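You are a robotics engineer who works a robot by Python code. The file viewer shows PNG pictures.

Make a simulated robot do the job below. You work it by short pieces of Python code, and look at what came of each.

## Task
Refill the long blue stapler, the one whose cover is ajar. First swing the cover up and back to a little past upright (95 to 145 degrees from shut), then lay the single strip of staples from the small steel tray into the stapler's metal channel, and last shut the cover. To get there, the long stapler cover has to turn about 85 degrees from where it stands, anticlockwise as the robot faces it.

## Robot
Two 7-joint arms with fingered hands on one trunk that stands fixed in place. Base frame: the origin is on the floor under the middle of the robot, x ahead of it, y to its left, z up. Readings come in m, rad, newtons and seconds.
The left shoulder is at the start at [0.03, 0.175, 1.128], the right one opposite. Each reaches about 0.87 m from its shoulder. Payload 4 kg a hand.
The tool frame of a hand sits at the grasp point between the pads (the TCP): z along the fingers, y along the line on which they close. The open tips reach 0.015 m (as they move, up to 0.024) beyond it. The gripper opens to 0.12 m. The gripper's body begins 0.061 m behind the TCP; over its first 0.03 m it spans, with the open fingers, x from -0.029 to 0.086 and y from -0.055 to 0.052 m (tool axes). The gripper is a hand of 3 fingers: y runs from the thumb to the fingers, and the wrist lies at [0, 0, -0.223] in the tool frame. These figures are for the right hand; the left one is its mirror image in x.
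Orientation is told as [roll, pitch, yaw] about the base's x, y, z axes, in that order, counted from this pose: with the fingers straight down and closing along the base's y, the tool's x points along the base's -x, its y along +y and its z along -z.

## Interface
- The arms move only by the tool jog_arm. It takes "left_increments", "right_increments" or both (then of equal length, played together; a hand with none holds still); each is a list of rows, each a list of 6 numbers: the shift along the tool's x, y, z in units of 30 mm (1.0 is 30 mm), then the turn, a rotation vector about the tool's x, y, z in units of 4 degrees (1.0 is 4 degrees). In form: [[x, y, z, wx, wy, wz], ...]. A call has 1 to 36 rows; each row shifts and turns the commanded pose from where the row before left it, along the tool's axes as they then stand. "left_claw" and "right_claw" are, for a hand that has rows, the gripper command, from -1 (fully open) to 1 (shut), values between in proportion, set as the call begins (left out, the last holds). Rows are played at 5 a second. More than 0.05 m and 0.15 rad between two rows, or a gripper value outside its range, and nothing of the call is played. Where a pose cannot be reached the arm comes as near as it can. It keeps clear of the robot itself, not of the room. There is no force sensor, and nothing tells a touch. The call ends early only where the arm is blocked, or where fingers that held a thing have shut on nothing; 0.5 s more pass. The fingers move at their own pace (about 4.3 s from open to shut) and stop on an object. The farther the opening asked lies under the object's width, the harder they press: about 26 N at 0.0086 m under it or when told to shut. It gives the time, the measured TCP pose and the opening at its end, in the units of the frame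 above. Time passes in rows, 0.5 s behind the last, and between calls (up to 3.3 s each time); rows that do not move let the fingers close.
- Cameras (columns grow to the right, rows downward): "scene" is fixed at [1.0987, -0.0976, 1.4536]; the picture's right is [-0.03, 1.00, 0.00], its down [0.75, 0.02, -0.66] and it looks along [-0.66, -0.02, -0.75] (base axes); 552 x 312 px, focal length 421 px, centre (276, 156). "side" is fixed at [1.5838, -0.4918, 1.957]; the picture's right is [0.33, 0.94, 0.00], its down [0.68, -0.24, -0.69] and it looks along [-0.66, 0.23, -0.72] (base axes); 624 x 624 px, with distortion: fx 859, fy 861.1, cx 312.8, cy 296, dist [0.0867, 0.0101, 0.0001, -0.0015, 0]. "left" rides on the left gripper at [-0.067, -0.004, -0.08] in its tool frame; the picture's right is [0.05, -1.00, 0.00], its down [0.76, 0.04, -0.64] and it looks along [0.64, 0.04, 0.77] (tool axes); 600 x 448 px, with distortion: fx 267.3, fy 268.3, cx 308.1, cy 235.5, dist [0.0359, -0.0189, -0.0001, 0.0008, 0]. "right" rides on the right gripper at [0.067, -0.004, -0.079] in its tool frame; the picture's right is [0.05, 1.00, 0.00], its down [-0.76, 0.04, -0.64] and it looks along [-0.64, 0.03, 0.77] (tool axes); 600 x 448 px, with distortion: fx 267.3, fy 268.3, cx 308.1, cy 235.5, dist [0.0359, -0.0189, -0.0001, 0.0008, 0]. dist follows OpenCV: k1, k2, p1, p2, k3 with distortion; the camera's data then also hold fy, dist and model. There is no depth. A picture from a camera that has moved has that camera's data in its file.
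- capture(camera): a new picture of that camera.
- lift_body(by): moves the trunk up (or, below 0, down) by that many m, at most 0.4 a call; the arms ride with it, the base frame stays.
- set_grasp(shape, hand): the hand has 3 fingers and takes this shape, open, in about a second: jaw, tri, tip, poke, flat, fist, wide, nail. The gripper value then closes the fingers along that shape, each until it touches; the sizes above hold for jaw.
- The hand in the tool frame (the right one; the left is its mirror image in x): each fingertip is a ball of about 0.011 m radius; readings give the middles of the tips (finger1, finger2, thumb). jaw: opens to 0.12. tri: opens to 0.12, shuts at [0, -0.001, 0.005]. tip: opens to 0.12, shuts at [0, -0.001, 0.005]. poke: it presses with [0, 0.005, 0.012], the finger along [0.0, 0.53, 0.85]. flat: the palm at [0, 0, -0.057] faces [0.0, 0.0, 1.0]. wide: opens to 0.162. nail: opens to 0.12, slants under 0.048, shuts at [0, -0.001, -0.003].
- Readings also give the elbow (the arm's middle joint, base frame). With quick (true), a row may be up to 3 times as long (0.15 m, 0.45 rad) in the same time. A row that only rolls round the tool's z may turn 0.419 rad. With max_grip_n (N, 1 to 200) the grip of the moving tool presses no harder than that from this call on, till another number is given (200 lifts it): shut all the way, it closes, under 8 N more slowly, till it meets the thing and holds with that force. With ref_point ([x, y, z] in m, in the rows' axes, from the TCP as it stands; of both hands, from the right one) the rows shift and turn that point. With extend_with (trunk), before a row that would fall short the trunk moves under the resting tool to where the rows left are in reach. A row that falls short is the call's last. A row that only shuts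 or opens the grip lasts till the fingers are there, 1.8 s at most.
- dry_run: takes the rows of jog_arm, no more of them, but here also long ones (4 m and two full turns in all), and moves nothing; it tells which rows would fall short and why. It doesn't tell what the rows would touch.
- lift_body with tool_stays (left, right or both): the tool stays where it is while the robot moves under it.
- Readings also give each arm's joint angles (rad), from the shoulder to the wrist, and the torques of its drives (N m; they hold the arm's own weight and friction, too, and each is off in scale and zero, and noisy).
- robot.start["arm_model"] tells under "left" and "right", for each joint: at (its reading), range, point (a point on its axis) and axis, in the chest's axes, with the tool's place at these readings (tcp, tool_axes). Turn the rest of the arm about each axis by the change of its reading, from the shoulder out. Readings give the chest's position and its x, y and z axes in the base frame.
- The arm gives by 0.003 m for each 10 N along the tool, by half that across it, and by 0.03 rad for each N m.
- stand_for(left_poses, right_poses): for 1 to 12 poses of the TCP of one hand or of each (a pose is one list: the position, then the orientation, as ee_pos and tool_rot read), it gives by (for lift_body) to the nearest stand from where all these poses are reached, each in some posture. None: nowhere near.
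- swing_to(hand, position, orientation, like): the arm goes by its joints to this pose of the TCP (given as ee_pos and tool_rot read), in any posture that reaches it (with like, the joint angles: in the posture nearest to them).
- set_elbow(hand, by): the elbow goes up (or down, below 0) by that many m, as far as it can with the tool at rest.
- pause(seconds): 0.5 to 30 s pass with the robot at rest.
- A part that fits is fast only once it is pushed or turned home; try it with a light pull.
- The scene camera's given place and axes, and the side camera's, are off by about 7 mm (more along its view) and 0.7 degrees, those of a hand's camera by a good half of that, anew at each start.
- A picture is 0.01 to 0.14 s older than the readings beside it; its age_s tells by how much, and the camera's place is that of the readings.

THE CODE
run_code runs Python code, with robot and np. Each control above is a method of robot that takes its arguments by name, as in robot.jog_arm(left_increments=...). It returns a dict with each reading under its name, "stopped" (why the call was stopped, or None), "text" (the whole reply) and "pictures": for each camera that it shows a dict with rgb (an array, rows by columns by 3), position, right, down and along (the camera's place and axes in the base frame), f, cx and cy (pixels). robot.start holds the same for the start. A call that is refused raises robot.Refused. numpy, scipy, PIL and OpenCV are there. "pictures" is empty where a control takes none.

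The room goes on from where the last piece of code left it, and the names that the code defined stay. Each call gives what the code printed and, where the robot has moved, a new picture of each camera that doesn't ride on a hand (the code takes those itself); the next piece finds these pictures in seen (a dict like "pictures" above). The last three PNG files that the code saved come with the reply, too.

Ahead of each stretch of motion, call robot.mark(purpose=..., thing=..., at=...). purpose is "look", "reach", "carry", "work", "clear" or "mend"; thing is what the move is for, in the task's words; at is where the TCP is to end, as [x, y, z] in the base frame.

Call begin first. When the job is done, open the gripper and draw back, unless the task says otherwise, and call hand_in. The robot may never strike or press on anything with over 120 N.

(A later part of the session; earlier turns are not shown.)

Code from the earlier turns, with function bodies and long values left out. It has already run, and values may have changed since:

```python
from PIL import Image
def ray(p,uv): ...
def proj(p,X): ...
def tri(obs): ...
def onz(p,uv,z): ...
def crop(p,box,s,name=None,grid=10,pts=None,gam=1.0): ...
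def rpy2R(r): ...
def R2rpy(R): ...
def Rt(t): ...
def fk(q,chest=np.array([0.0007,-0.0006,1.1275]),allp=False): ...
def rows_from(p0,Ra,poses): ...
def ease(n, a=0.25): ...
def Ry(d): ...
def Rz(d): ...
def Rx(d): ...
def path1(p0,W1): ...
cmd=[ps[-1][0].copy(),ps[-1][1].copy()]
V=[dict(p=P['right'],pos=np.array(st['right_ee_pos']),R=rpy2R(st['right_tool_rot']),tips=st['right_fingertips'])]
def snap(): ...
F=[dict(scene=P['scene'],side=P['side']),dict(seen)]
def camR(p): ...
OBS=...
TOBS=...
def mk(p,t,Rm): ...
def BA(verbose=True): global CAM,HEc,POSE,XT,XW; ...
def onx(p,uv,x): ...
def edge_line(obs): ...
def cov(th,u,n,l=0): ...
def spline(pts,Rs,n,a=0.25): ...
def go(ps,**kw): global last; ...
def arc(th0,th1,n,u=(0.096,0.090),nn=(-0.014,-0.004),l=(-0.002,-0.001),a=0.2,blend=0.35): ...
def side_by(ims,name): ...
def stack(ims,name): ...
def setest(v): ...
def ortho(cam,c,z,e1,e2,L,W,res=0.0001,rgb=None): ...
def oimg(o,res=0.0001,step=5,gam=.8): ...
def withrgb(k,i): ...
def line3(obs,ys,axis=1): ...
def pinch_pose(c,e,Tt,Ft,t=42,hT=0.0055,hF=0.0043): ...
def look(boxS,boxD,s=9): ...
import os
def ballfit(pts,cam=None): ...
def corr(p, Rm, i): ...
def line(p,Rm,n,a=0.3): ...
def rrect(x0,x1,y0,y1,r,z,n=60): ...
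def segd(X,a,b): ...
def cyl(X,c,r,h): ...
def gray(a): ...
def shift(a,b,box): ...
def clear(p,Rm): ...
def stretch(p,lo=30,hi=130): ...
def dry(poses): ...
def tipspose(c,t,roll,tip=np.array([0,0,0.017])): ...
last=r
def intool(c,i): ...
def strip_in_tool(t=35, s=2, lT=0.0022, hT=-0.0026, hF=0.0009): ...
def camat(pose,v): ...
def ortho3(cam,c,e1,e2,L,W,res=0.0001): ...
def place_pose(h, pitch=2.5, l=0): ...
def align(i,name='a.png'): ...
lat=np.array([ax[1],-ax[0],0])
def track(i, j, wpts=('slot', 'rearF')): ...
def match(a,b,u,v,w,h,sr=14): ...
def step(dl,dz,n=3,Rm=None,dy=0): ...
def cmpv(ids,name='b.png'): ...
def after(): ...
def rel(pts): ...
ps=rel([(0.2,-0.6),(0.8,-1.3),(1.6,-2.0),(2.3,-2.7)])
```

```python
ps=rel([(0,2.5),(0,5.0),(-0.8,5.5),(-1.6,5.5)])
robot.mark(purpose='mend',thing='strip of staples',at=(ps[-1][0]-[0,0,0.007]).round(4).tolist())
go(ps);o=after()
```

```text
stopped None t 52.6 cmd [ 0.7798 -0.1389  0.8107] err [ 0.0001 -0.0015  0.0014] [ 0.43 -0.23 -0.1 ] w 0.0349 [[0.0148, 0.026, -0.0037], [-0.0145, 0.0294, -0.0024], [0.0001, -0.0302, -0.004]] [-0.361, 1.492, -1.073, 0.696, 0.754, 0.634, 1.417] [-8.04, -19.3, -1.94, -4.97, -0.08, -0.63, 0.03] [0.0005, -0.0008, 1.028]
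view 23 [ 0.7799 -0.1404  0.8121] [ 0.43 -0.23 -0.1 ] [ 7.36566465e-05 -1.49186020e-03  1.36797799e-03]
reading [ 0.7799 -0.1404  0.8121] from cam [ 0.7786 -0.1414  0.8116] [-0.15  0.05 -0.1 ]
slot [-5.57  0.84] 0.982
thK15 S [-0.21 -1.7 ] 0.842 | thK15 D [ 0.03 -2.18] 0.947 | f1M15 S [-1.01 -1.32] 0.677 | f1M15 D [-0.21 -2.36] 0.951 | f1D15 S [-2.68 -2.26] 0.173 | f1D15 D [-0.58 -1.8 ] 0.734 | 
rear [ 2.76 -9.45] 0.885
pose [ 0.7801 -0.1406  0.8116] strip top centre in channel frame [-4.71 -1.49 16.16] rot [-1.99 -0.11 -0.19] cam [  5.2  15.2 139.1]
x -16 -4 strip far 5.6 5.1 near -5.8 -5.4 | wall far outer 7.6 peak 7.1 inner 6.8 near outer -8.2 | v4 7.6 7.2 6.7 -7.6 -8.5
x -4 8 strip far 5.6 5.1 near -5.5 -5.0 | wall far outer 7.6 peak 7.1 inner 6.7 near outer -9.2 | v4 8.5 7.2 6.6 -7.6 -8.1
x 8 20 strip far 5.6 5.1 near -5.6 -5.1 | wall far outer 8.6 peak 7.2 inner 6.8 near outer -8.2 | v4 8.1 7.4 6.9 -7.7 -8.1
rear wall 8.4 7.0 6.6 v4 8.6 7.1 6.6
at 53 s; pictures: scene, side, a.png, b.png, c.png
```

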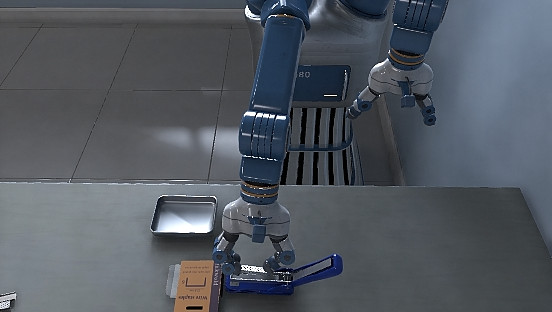

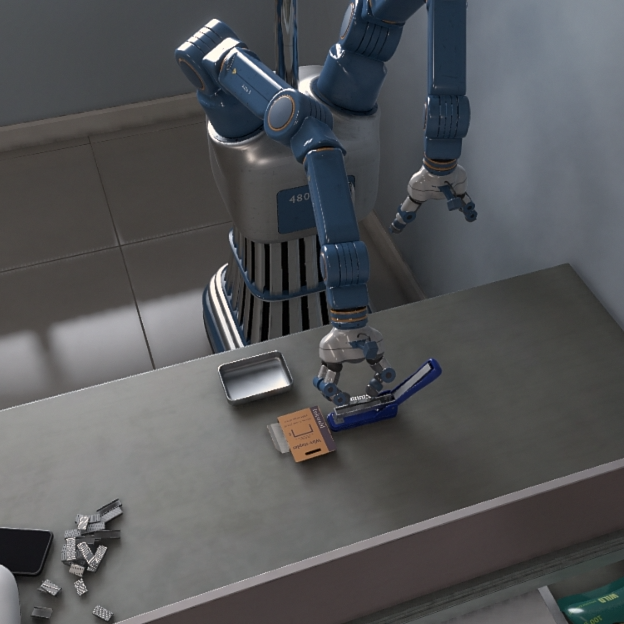

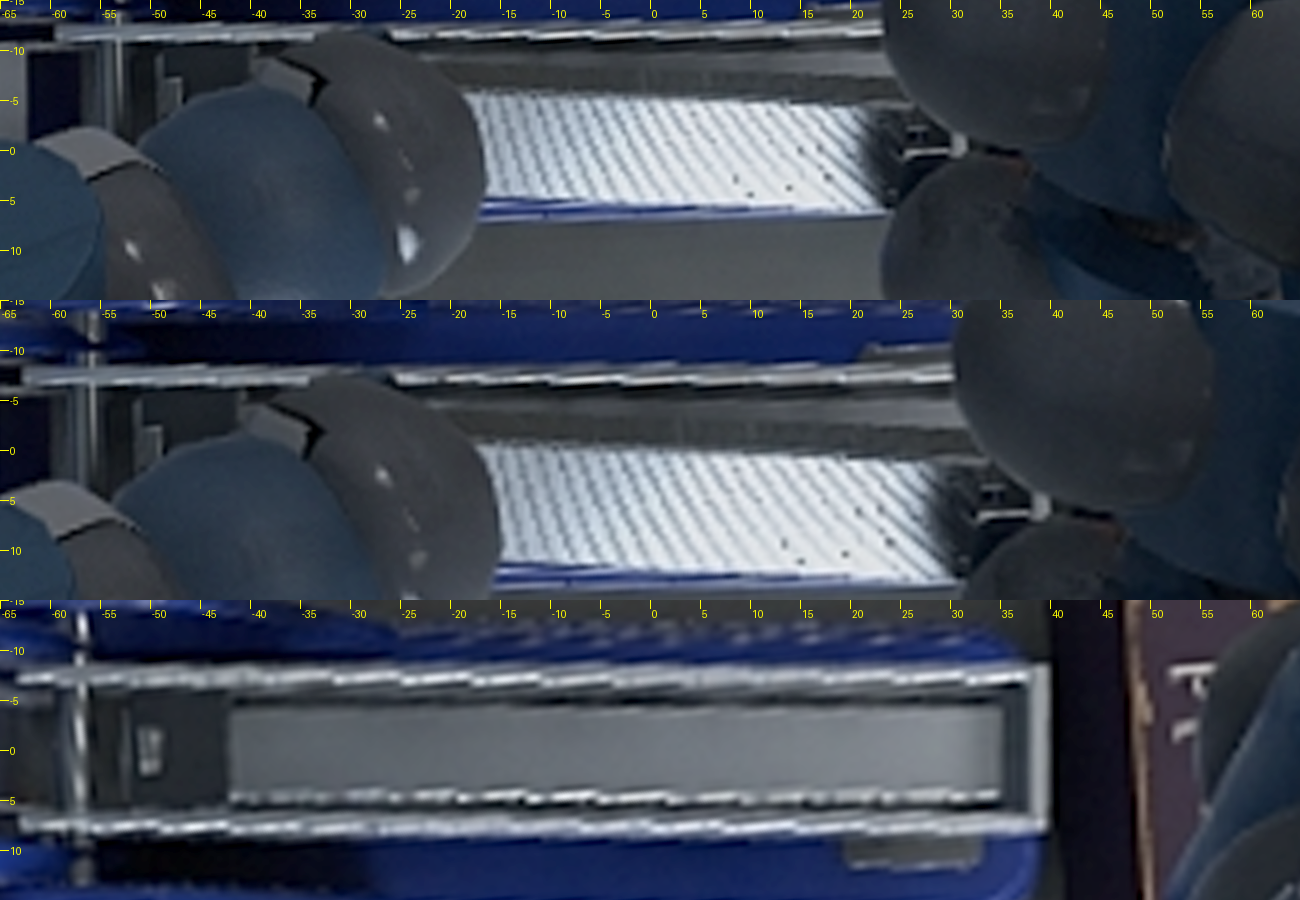

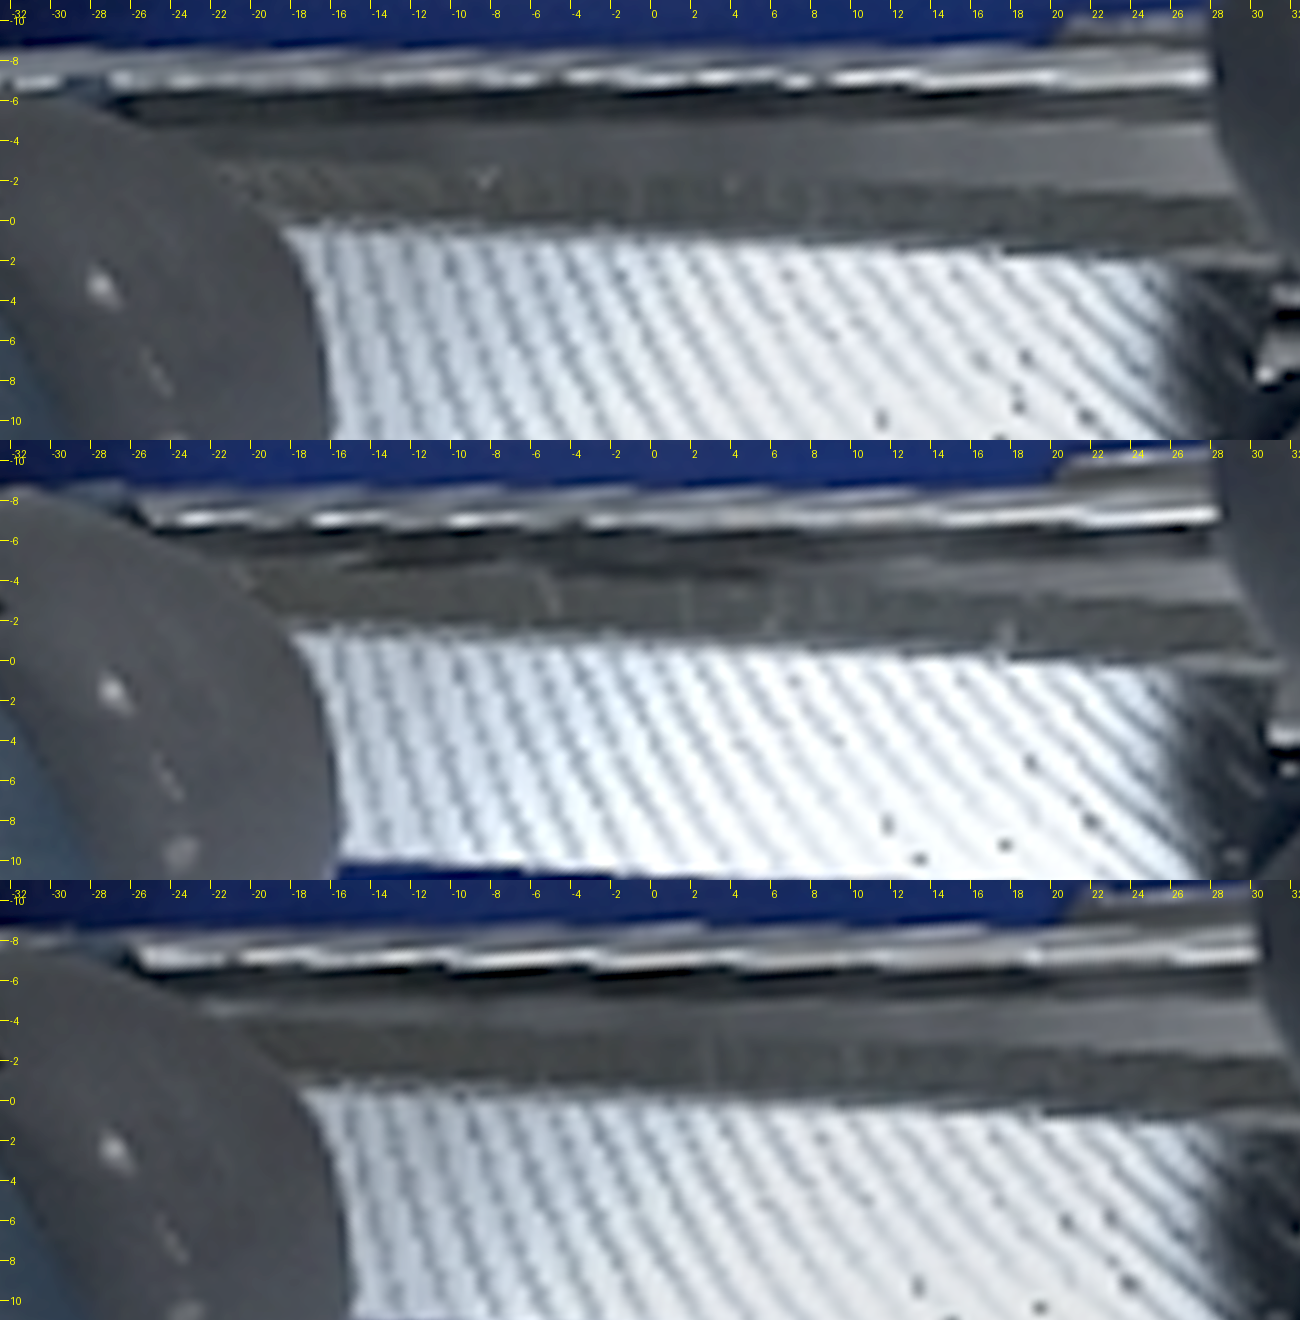

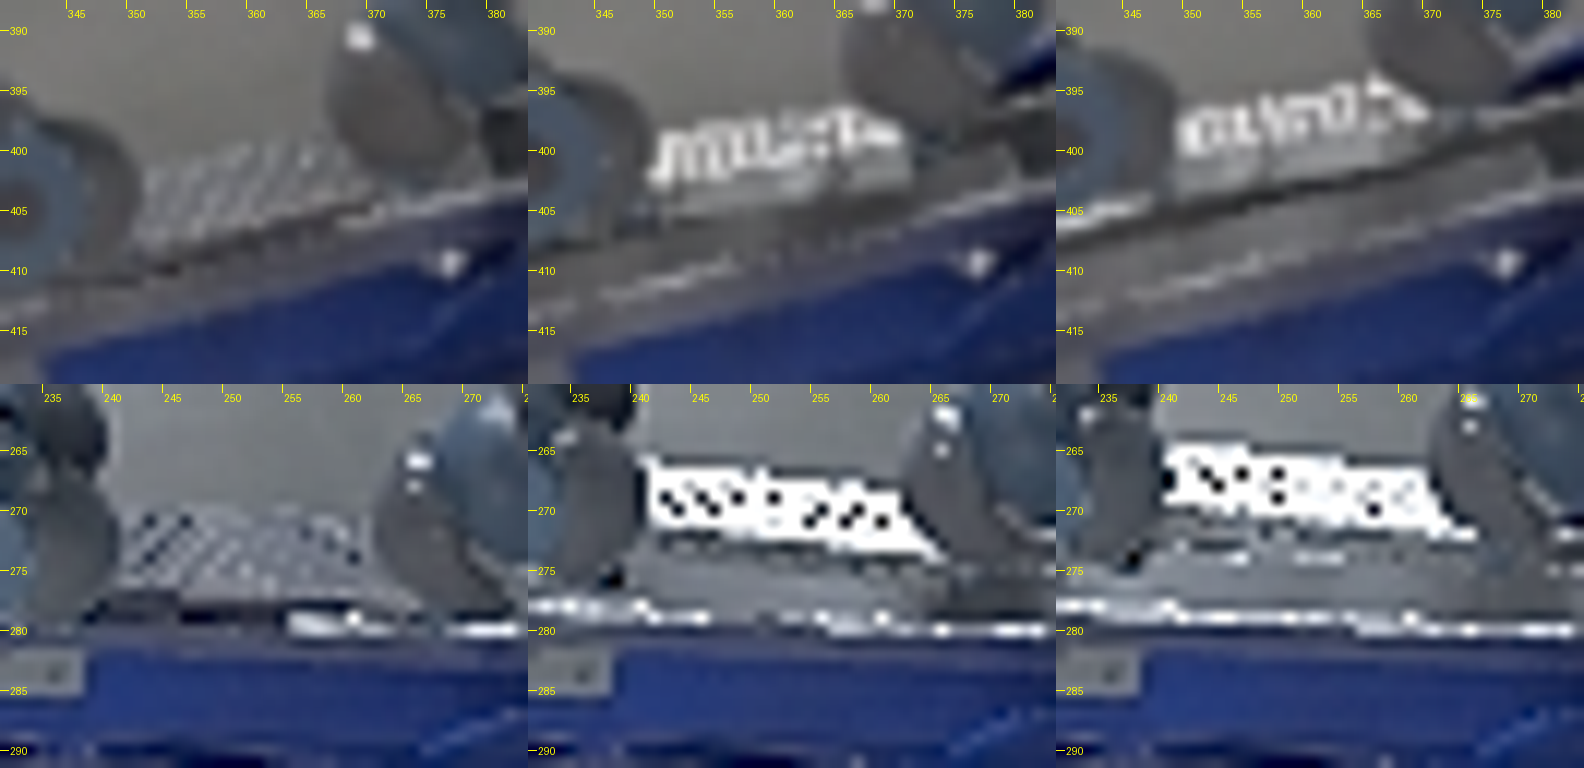

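```python
for k in('thK15','f1M15','f1D15'):
    for j in range(17,24):
        for c in 'SD':TOBS[k].pop((c,j),None)
def after():
    look((200,210,315,305),(300,345,415,440))
    j=len(V)-1
    u,v=OBS['slot'][16];d,cc=match(V[16]['p']['rgb'],V[j]['p']['rgb'],u,v,30,12,20);OBS['slot'][j]=(u+d[0],v+d[1]);print('slot',d,cc)
    d,cc=match(V[16]['p']['rgb'],V[j]['p']['rgb'],*OBS['rearF'][16],7,4,16);print('rear',d,cc);OBS['rearF'][j]=tuple(np.array(OBS['rearF'][16])+d)
    BA(False);o=align(j);cmpv((17,j-1,j))
    side_by([crop(F[i]['side'],(340,388,384,420),12,gam=.7,grid=5) for i in (17,j-1,j)],'t1.png')
    side_by([crop(F[i]['scene'],(232,260,276,292),12,gam=.7,grid=5) for i in (17,j-1,j)],'t2.png')
    stack([Image.open('t1.png'),Image.open('t2.png')],'c.png');os.remove('t1.png');os.remove('t2.png')
    return o
ps=rel([(-0.6,-0.8),(-1.0,-1.6)])
go(ps);o=after()
```

```text
stopped None t 53.1 cmd [ 0.7788 -0.1389  0.8091] err [-0.0005 -0.0016  0.0011] [ 0.23 -0.18 -0.34] w 0.0349 [[0.0148, 0.026, -0.0037], [-0.0145, 0.0294, -0.0024], [0.0001, -0.0302, -0.004]] [-0.363, 1.494, -1.072, 0.702, 0.754, 0.63, 1.415] [-8.8, -18.99, -2.04, -4.78, 0.01, -0.79, -0.03] [0.0005, -0.0009, 1.028]
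view 24 [ 0.7783 -0.1405  0.8102] [ 0.23 -0.18 -0.34] [-0.0005272  -0.00163327  0.00106798]
reading [ 0.7783 -0.1405  0.8102] from cam [ 0.7782 -0.1411  0.8097] [-0.04  0.02  0.12]
slot [-0.71 -8.25] 0.979
rear [  2.21 -11.26] 0.899
pose [ 0.779  -0.1401  0.8104] strip top centre in channel frame [-5.89 -1.13 14.99] rot [-2.24 -0.21 -0.32] cam [  3.9  16.2 138. ]
x -16 -4 strip far 5.6 5.1 near -6.6 -5.0 | wall far outer 8.2 peak 6.9 inner 6.5 near outer -9.2 | v4 7.6 7.1 6.7 -7.7 -8.5
x -4 8 strip far 5.6 5.1 near -5.5 -5.0 | wall far outer 8.2 peak 6.8 inner 6.4 near outer -7.1 | v4 8.5 7.1 6.5 -7.7 -8.2
x 8 20 strip far 5.6 5.1 near -5.9 -5.2 | wall far outer 8.3 peak 6.7 inner 6.3 near outer -6.9 | v4 8.0 7.3 6.8 -7.7 -8.2
rear wall 8.1 6.8 6.4 v4 8.5 7.1 6.5
at 53 s; pictures: scene, side, a.png, b.png, c.png
```

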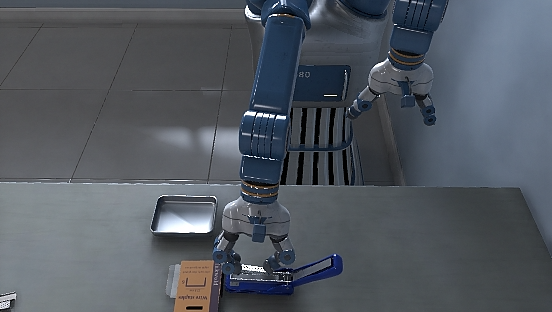

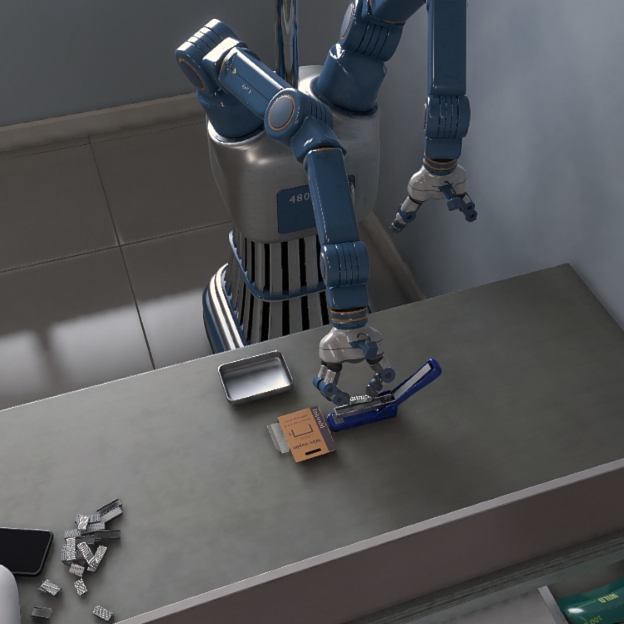

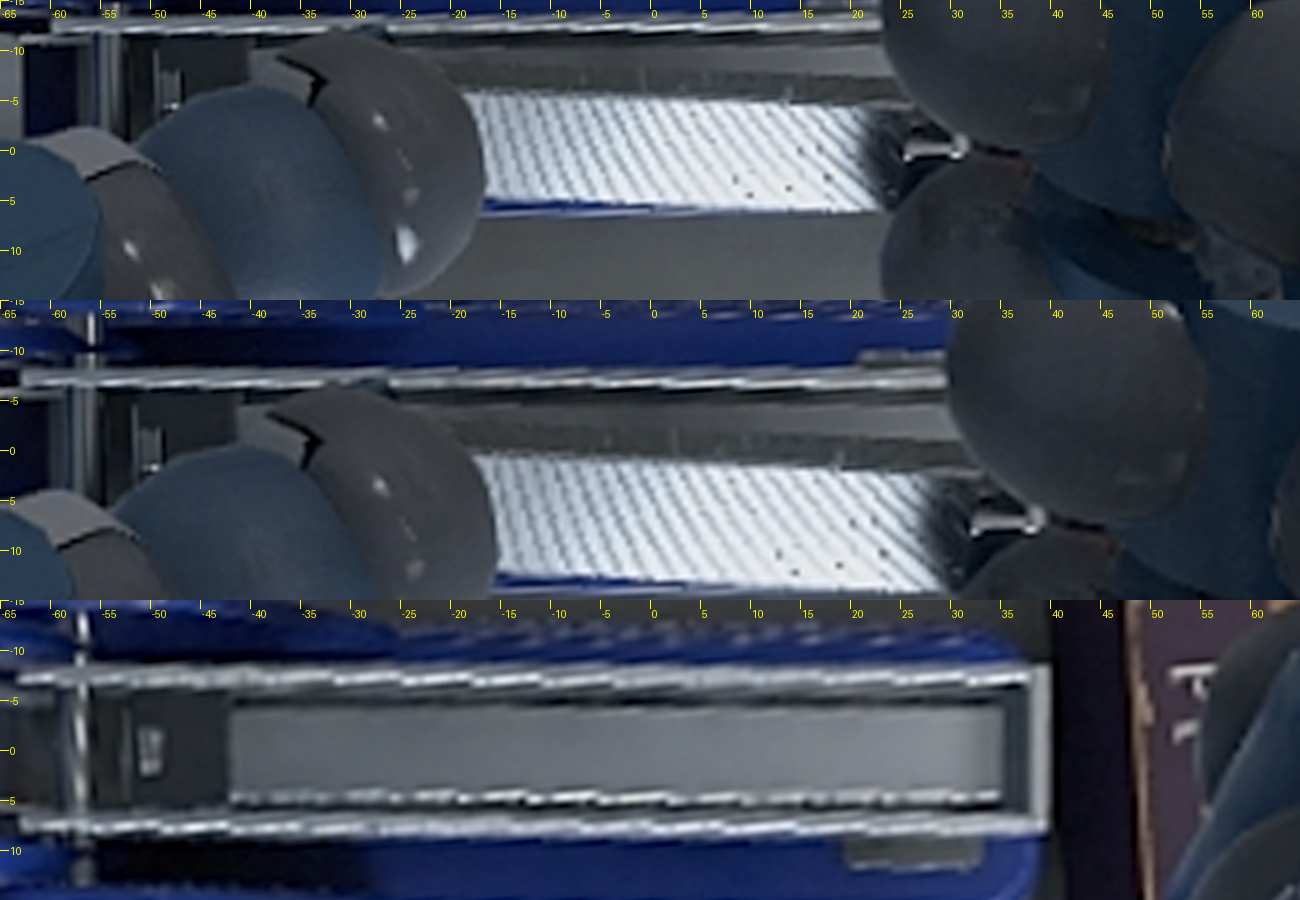

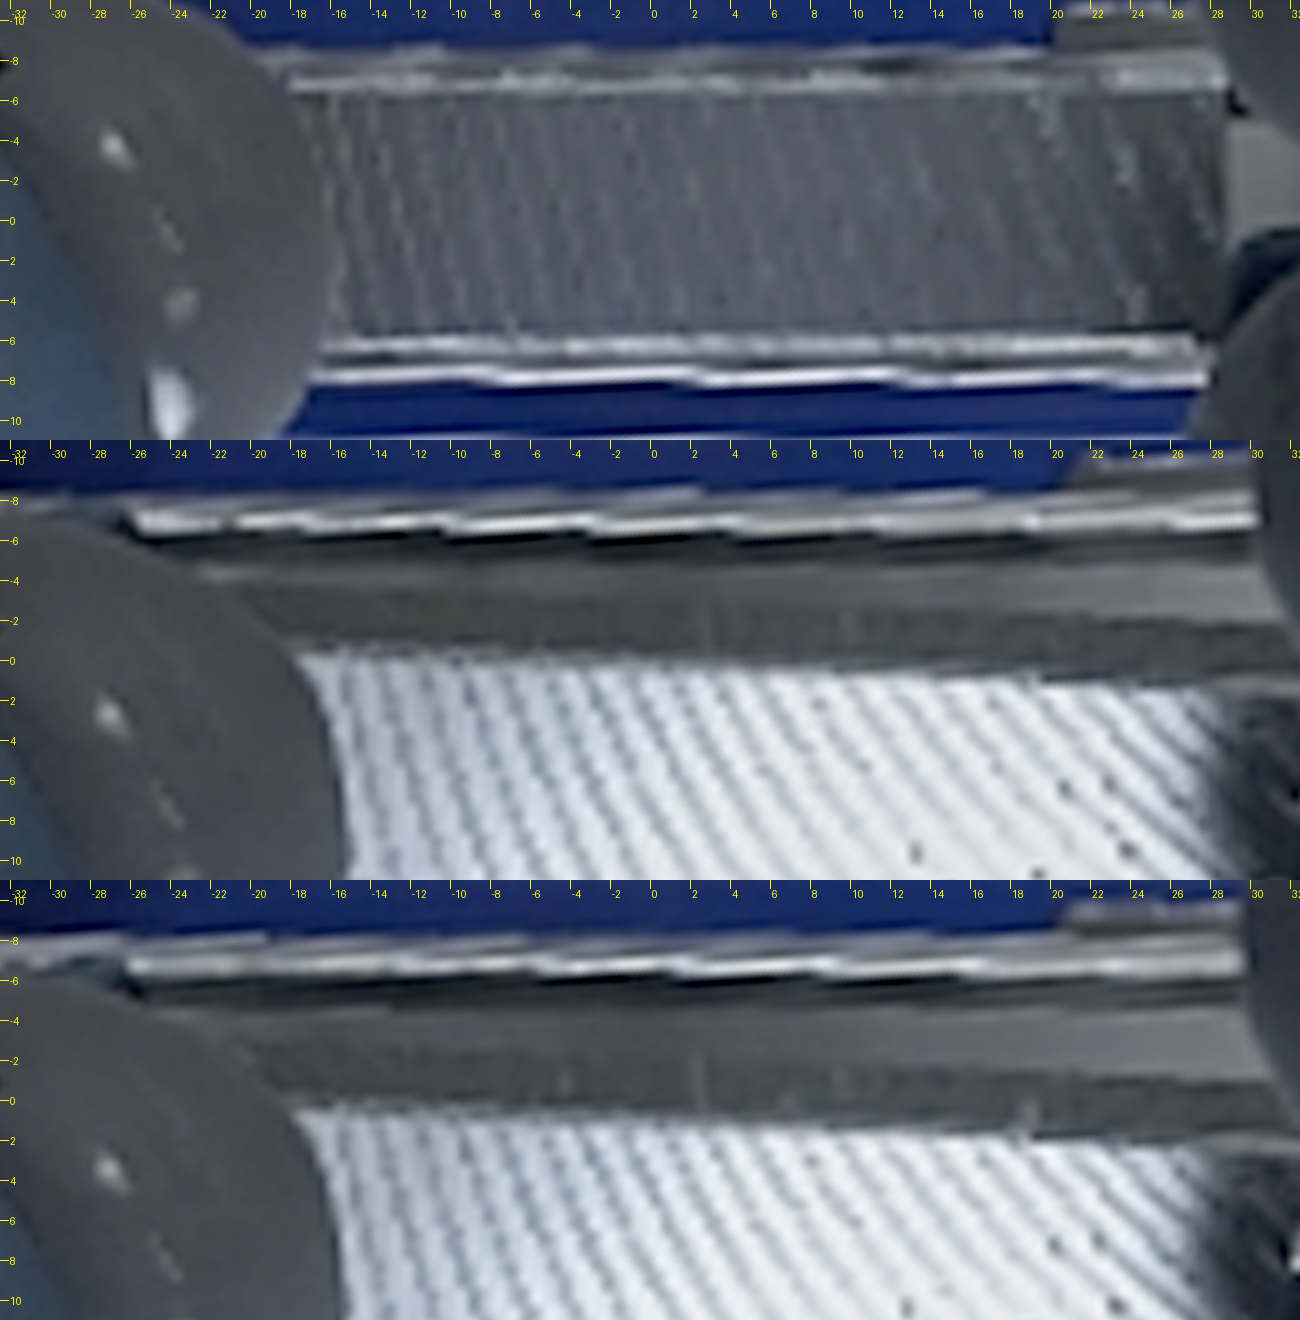

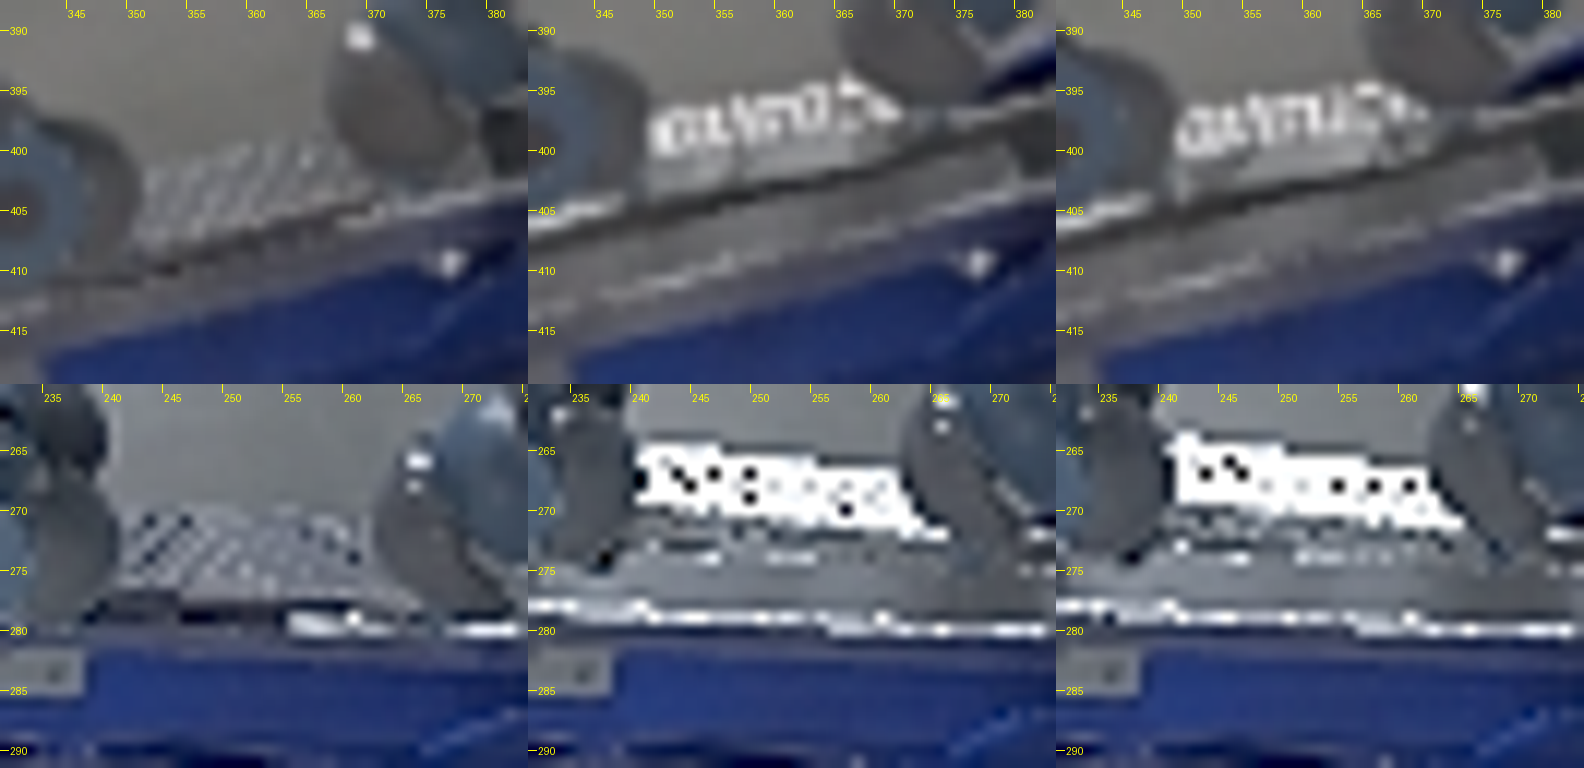

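```python
def trunk(by):
    global last
    z0=last['chest position'][2]
    r=robot.lift_body(by=by);last=r;cmd[0]=cmd[0]+[0,0,by]
    print('stopped',r['stopped'],'t',r['time_s'],'chest dz',r['chest position'][2]-z0,r['right_ee_pos'],r['right_joint angles'],r['right_joint torques'],r['right_fingertips'])
trunk(-0.0055);o=after()
```

```text
stopped None t 53.9 chest dz -0.005600000000000049 [0.778, -0.1399, 0.8042] [-0.372, 1.51, -1.122, 0.705, 0.824, 0.642, 1.391] [-7.6, -18.93, -2.2, -4.9, -0.12, -0.78, 0.07] [[0.0148, 0.026, -0.0037], [-0.0145, 0.0294, -0.0024], [0.0001, -0.0302, -0.004]]
view 25 [ 0.778  -0.1399  0.8042] [ 0.28 -0.06 -0.25] [-0.0008272  -0.00103327  0.00056798]
reading [ 0.778  -0.1399  0.8042] from cam [ 0.7778 -0.1406  0.8035] [ 0.01 -0.06  0.02]
slot [  7.1  -12.28] 0.97
rear [ -1.84 -12.95] 0.886
pose [ 0.7784 -0.1398  0.8043] strip top centre in channel frame [-6.45 -0.83  8.95] rot [-2.22 -0.07 -0.3 ] cam [  3.6  16.5 132. ]
x -16 -4 strip far 5.6 5.1 near -6.7 -5.0 | wall far outer 8.3 peak 6.9 inner 6.4 near outer -9.3 | v4 7.6 7.1 6.6 -7.7 -8.6
x -4 8 strip far 5.6 5.1 near -5.5 -5.0 | wall far outer 8.2 peak 6.9 inner 6.5 near outer -7.1 | v4 8.4 7.1 6.5 -7.7 -8.2
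x 8 20 strip far 5.6 5.1 near -6.0 -5.3 | wall far outer 8.3 peak 6.9 inner 6.5 near outer -8.8 | v4 8.0 7.3 6.7 -7.8 -8.2
rear wall 8.1 6.9 6.5 v4 8.5 7.0 6.5
at 54 s; pictures: scene, side, a.png, b.png, c.png
```

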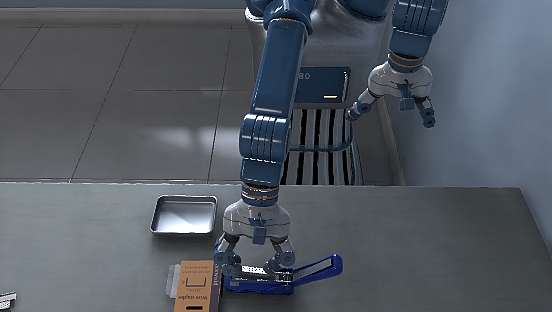

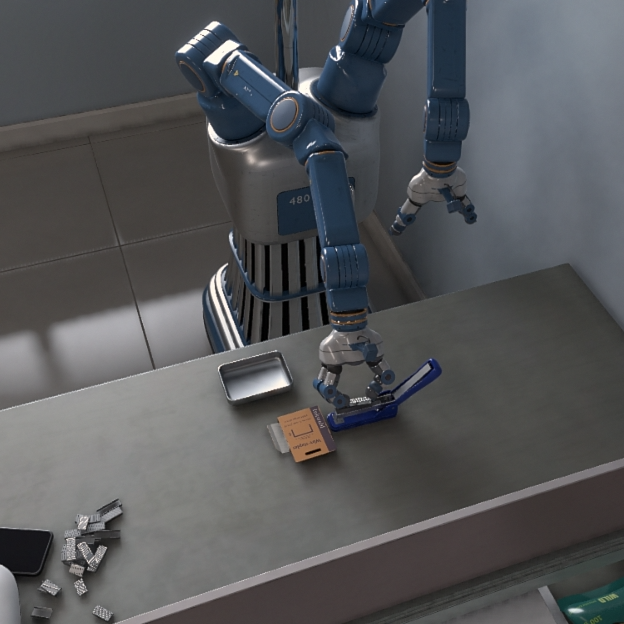

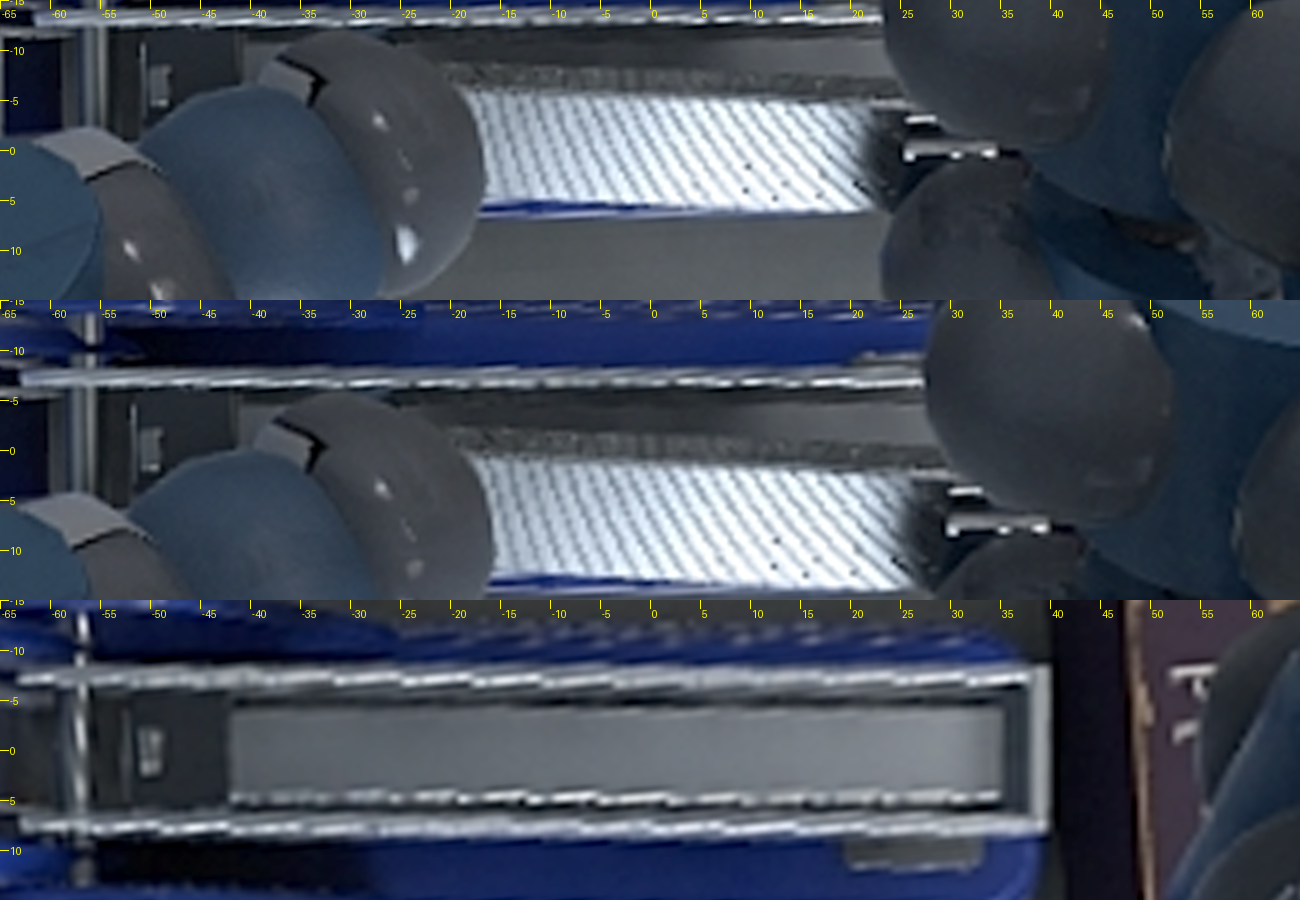

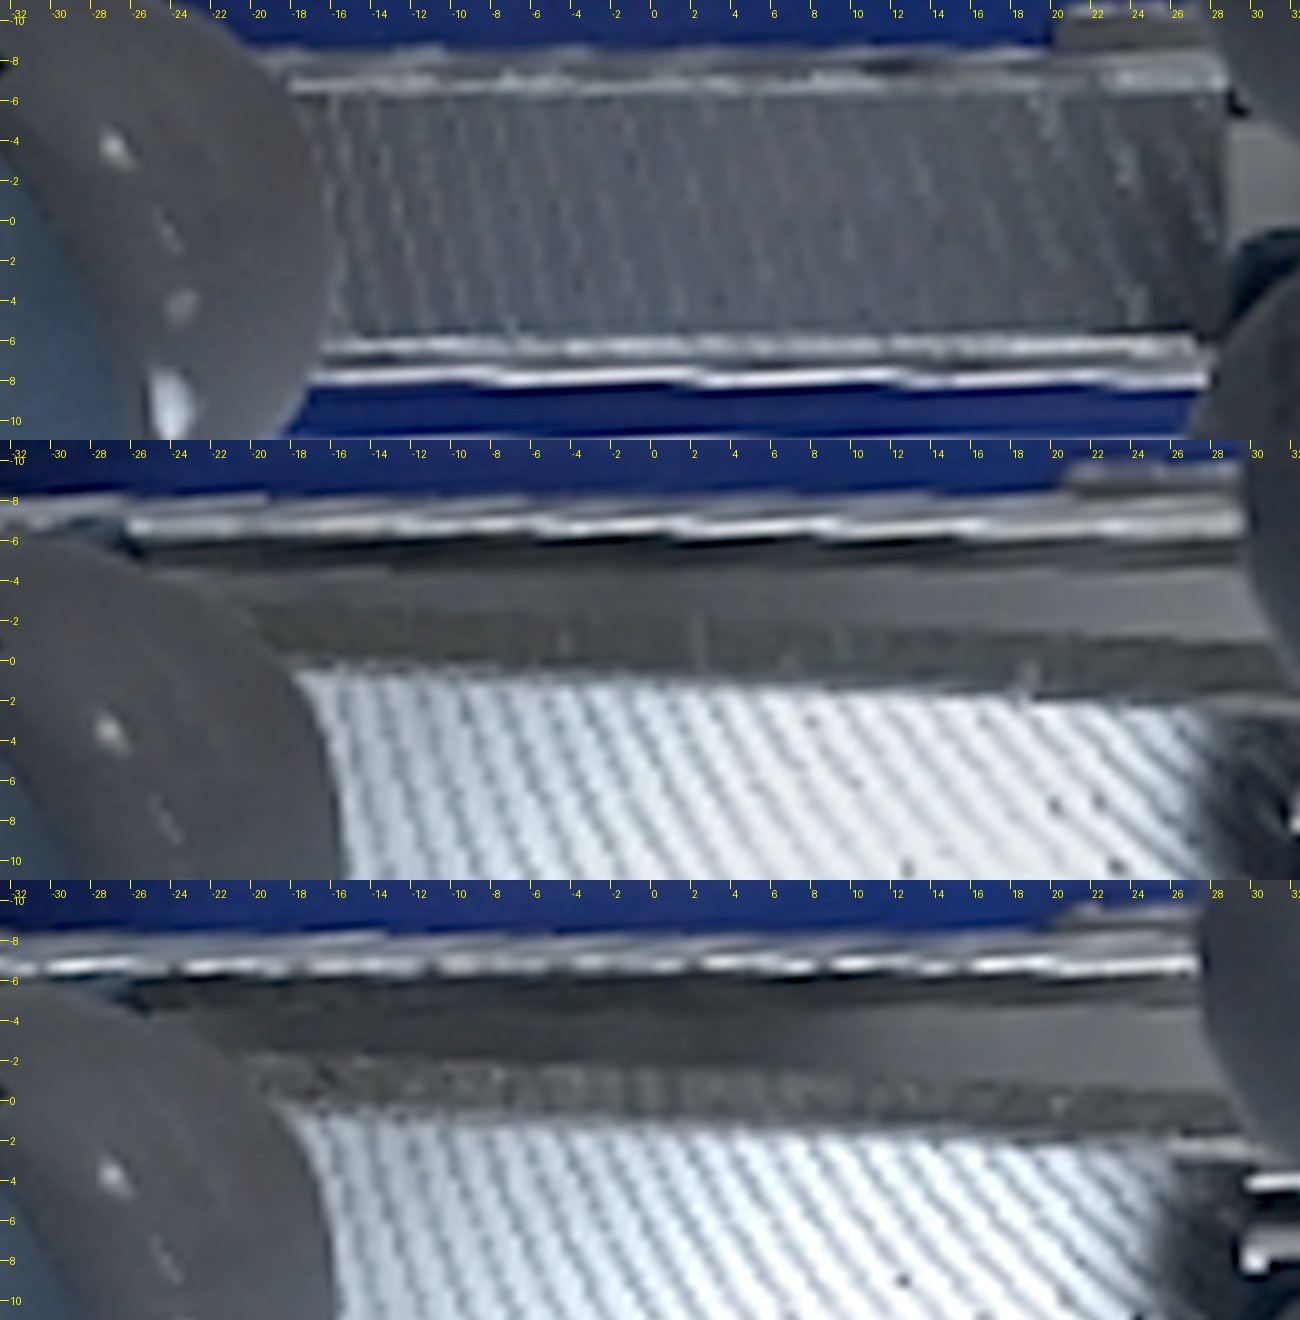

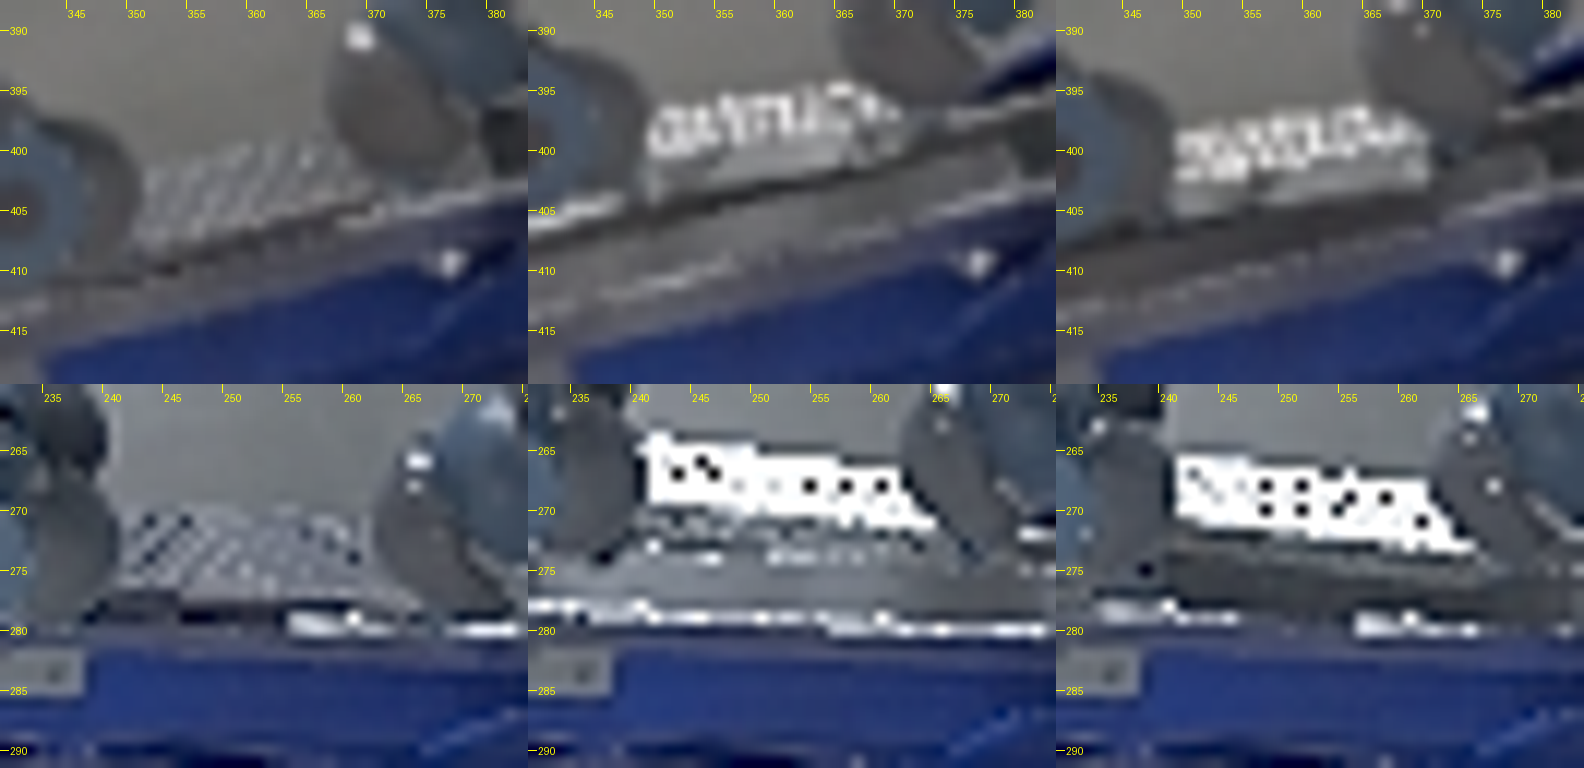

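```python
ps=rel([(0.5,-0.4),(1.4,-0.8),(2.5,-1.1),(3.6,-1.2),(4.6,-1.2),(5.3,-1.2),(5.7,-1.2)])
robot.mark(purpose='mend',thing='strip of staples',at=ps[-1][0].round(4).tolist())
go(ps);o=after()
```

```text
stopped None t 55.4 cmd [ 0.7845 -0.1391  0.8024] err [-0.001  -0.0008  0.0015] [ 0.28 -0.06 -0.25] w 0.0349 [[0.0148, 0.026, -0.0037], [-0.0145, 0.0294, -0.0024], [0.0001, -0.0302, -0.004]] [-0.342, 1.529, -1.138, 0.634, 0.812, 0.67, 1.426] [-7.9, -19.18, -2.24, -4.72, -0.07, -0.76, 0.04] [0.0015, 0.0, 1.0224]
view 26 [ 0.7835 -0.1399  0.8039] [ 0.28 -0.06 -0.25] [-0.00102231 -0.00079725  0.00146798]
reading [ 0.7835 -0.1399  0.8039] from cam [ 0.783  -0.1415  0.8024] [-0.06 -0.1   0.09]
slot [ 7.14 -4.76] 0.967
rear [-3.34 -6.05] 0.844
pose [ 0.7825 -0.1402  0.8037] strip top centre in channel frame [-2.43 -1.04  8.33] rot [-2.24 -0.04 -0.09] cam [  7.6  16.3 131.4]
x -16 -4 strip far 6.6 6.2 near -6.2 -5.8 | wall far outer 9.1 peak 7.8 inner 7.3 near outer -9.6 | v4 7.6 7.1 6.7 -7.6 -8.5
x -4 8 strip far 6.3 5.9 near -6.7 -6.3 | wall far outer 9.1 peak 7.8 inner 7.5 near outer -9.9 | v4 8.5 7.1 6.6 -7.6 -8.1
x 8 20 strip far 5.9 5.5 near -7.1 -6.8 | wall far outer 8.1 peak 7.9 inner 7.5 near outer -8.9 | v4 8.0 7.3 6.8 -7.7 -8.2
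rear wall 7.8 7.5 7.1 v4 8.6 7.1 6.6
at 55 s; pictures: scene, side, a.png, b.png, c.png
```

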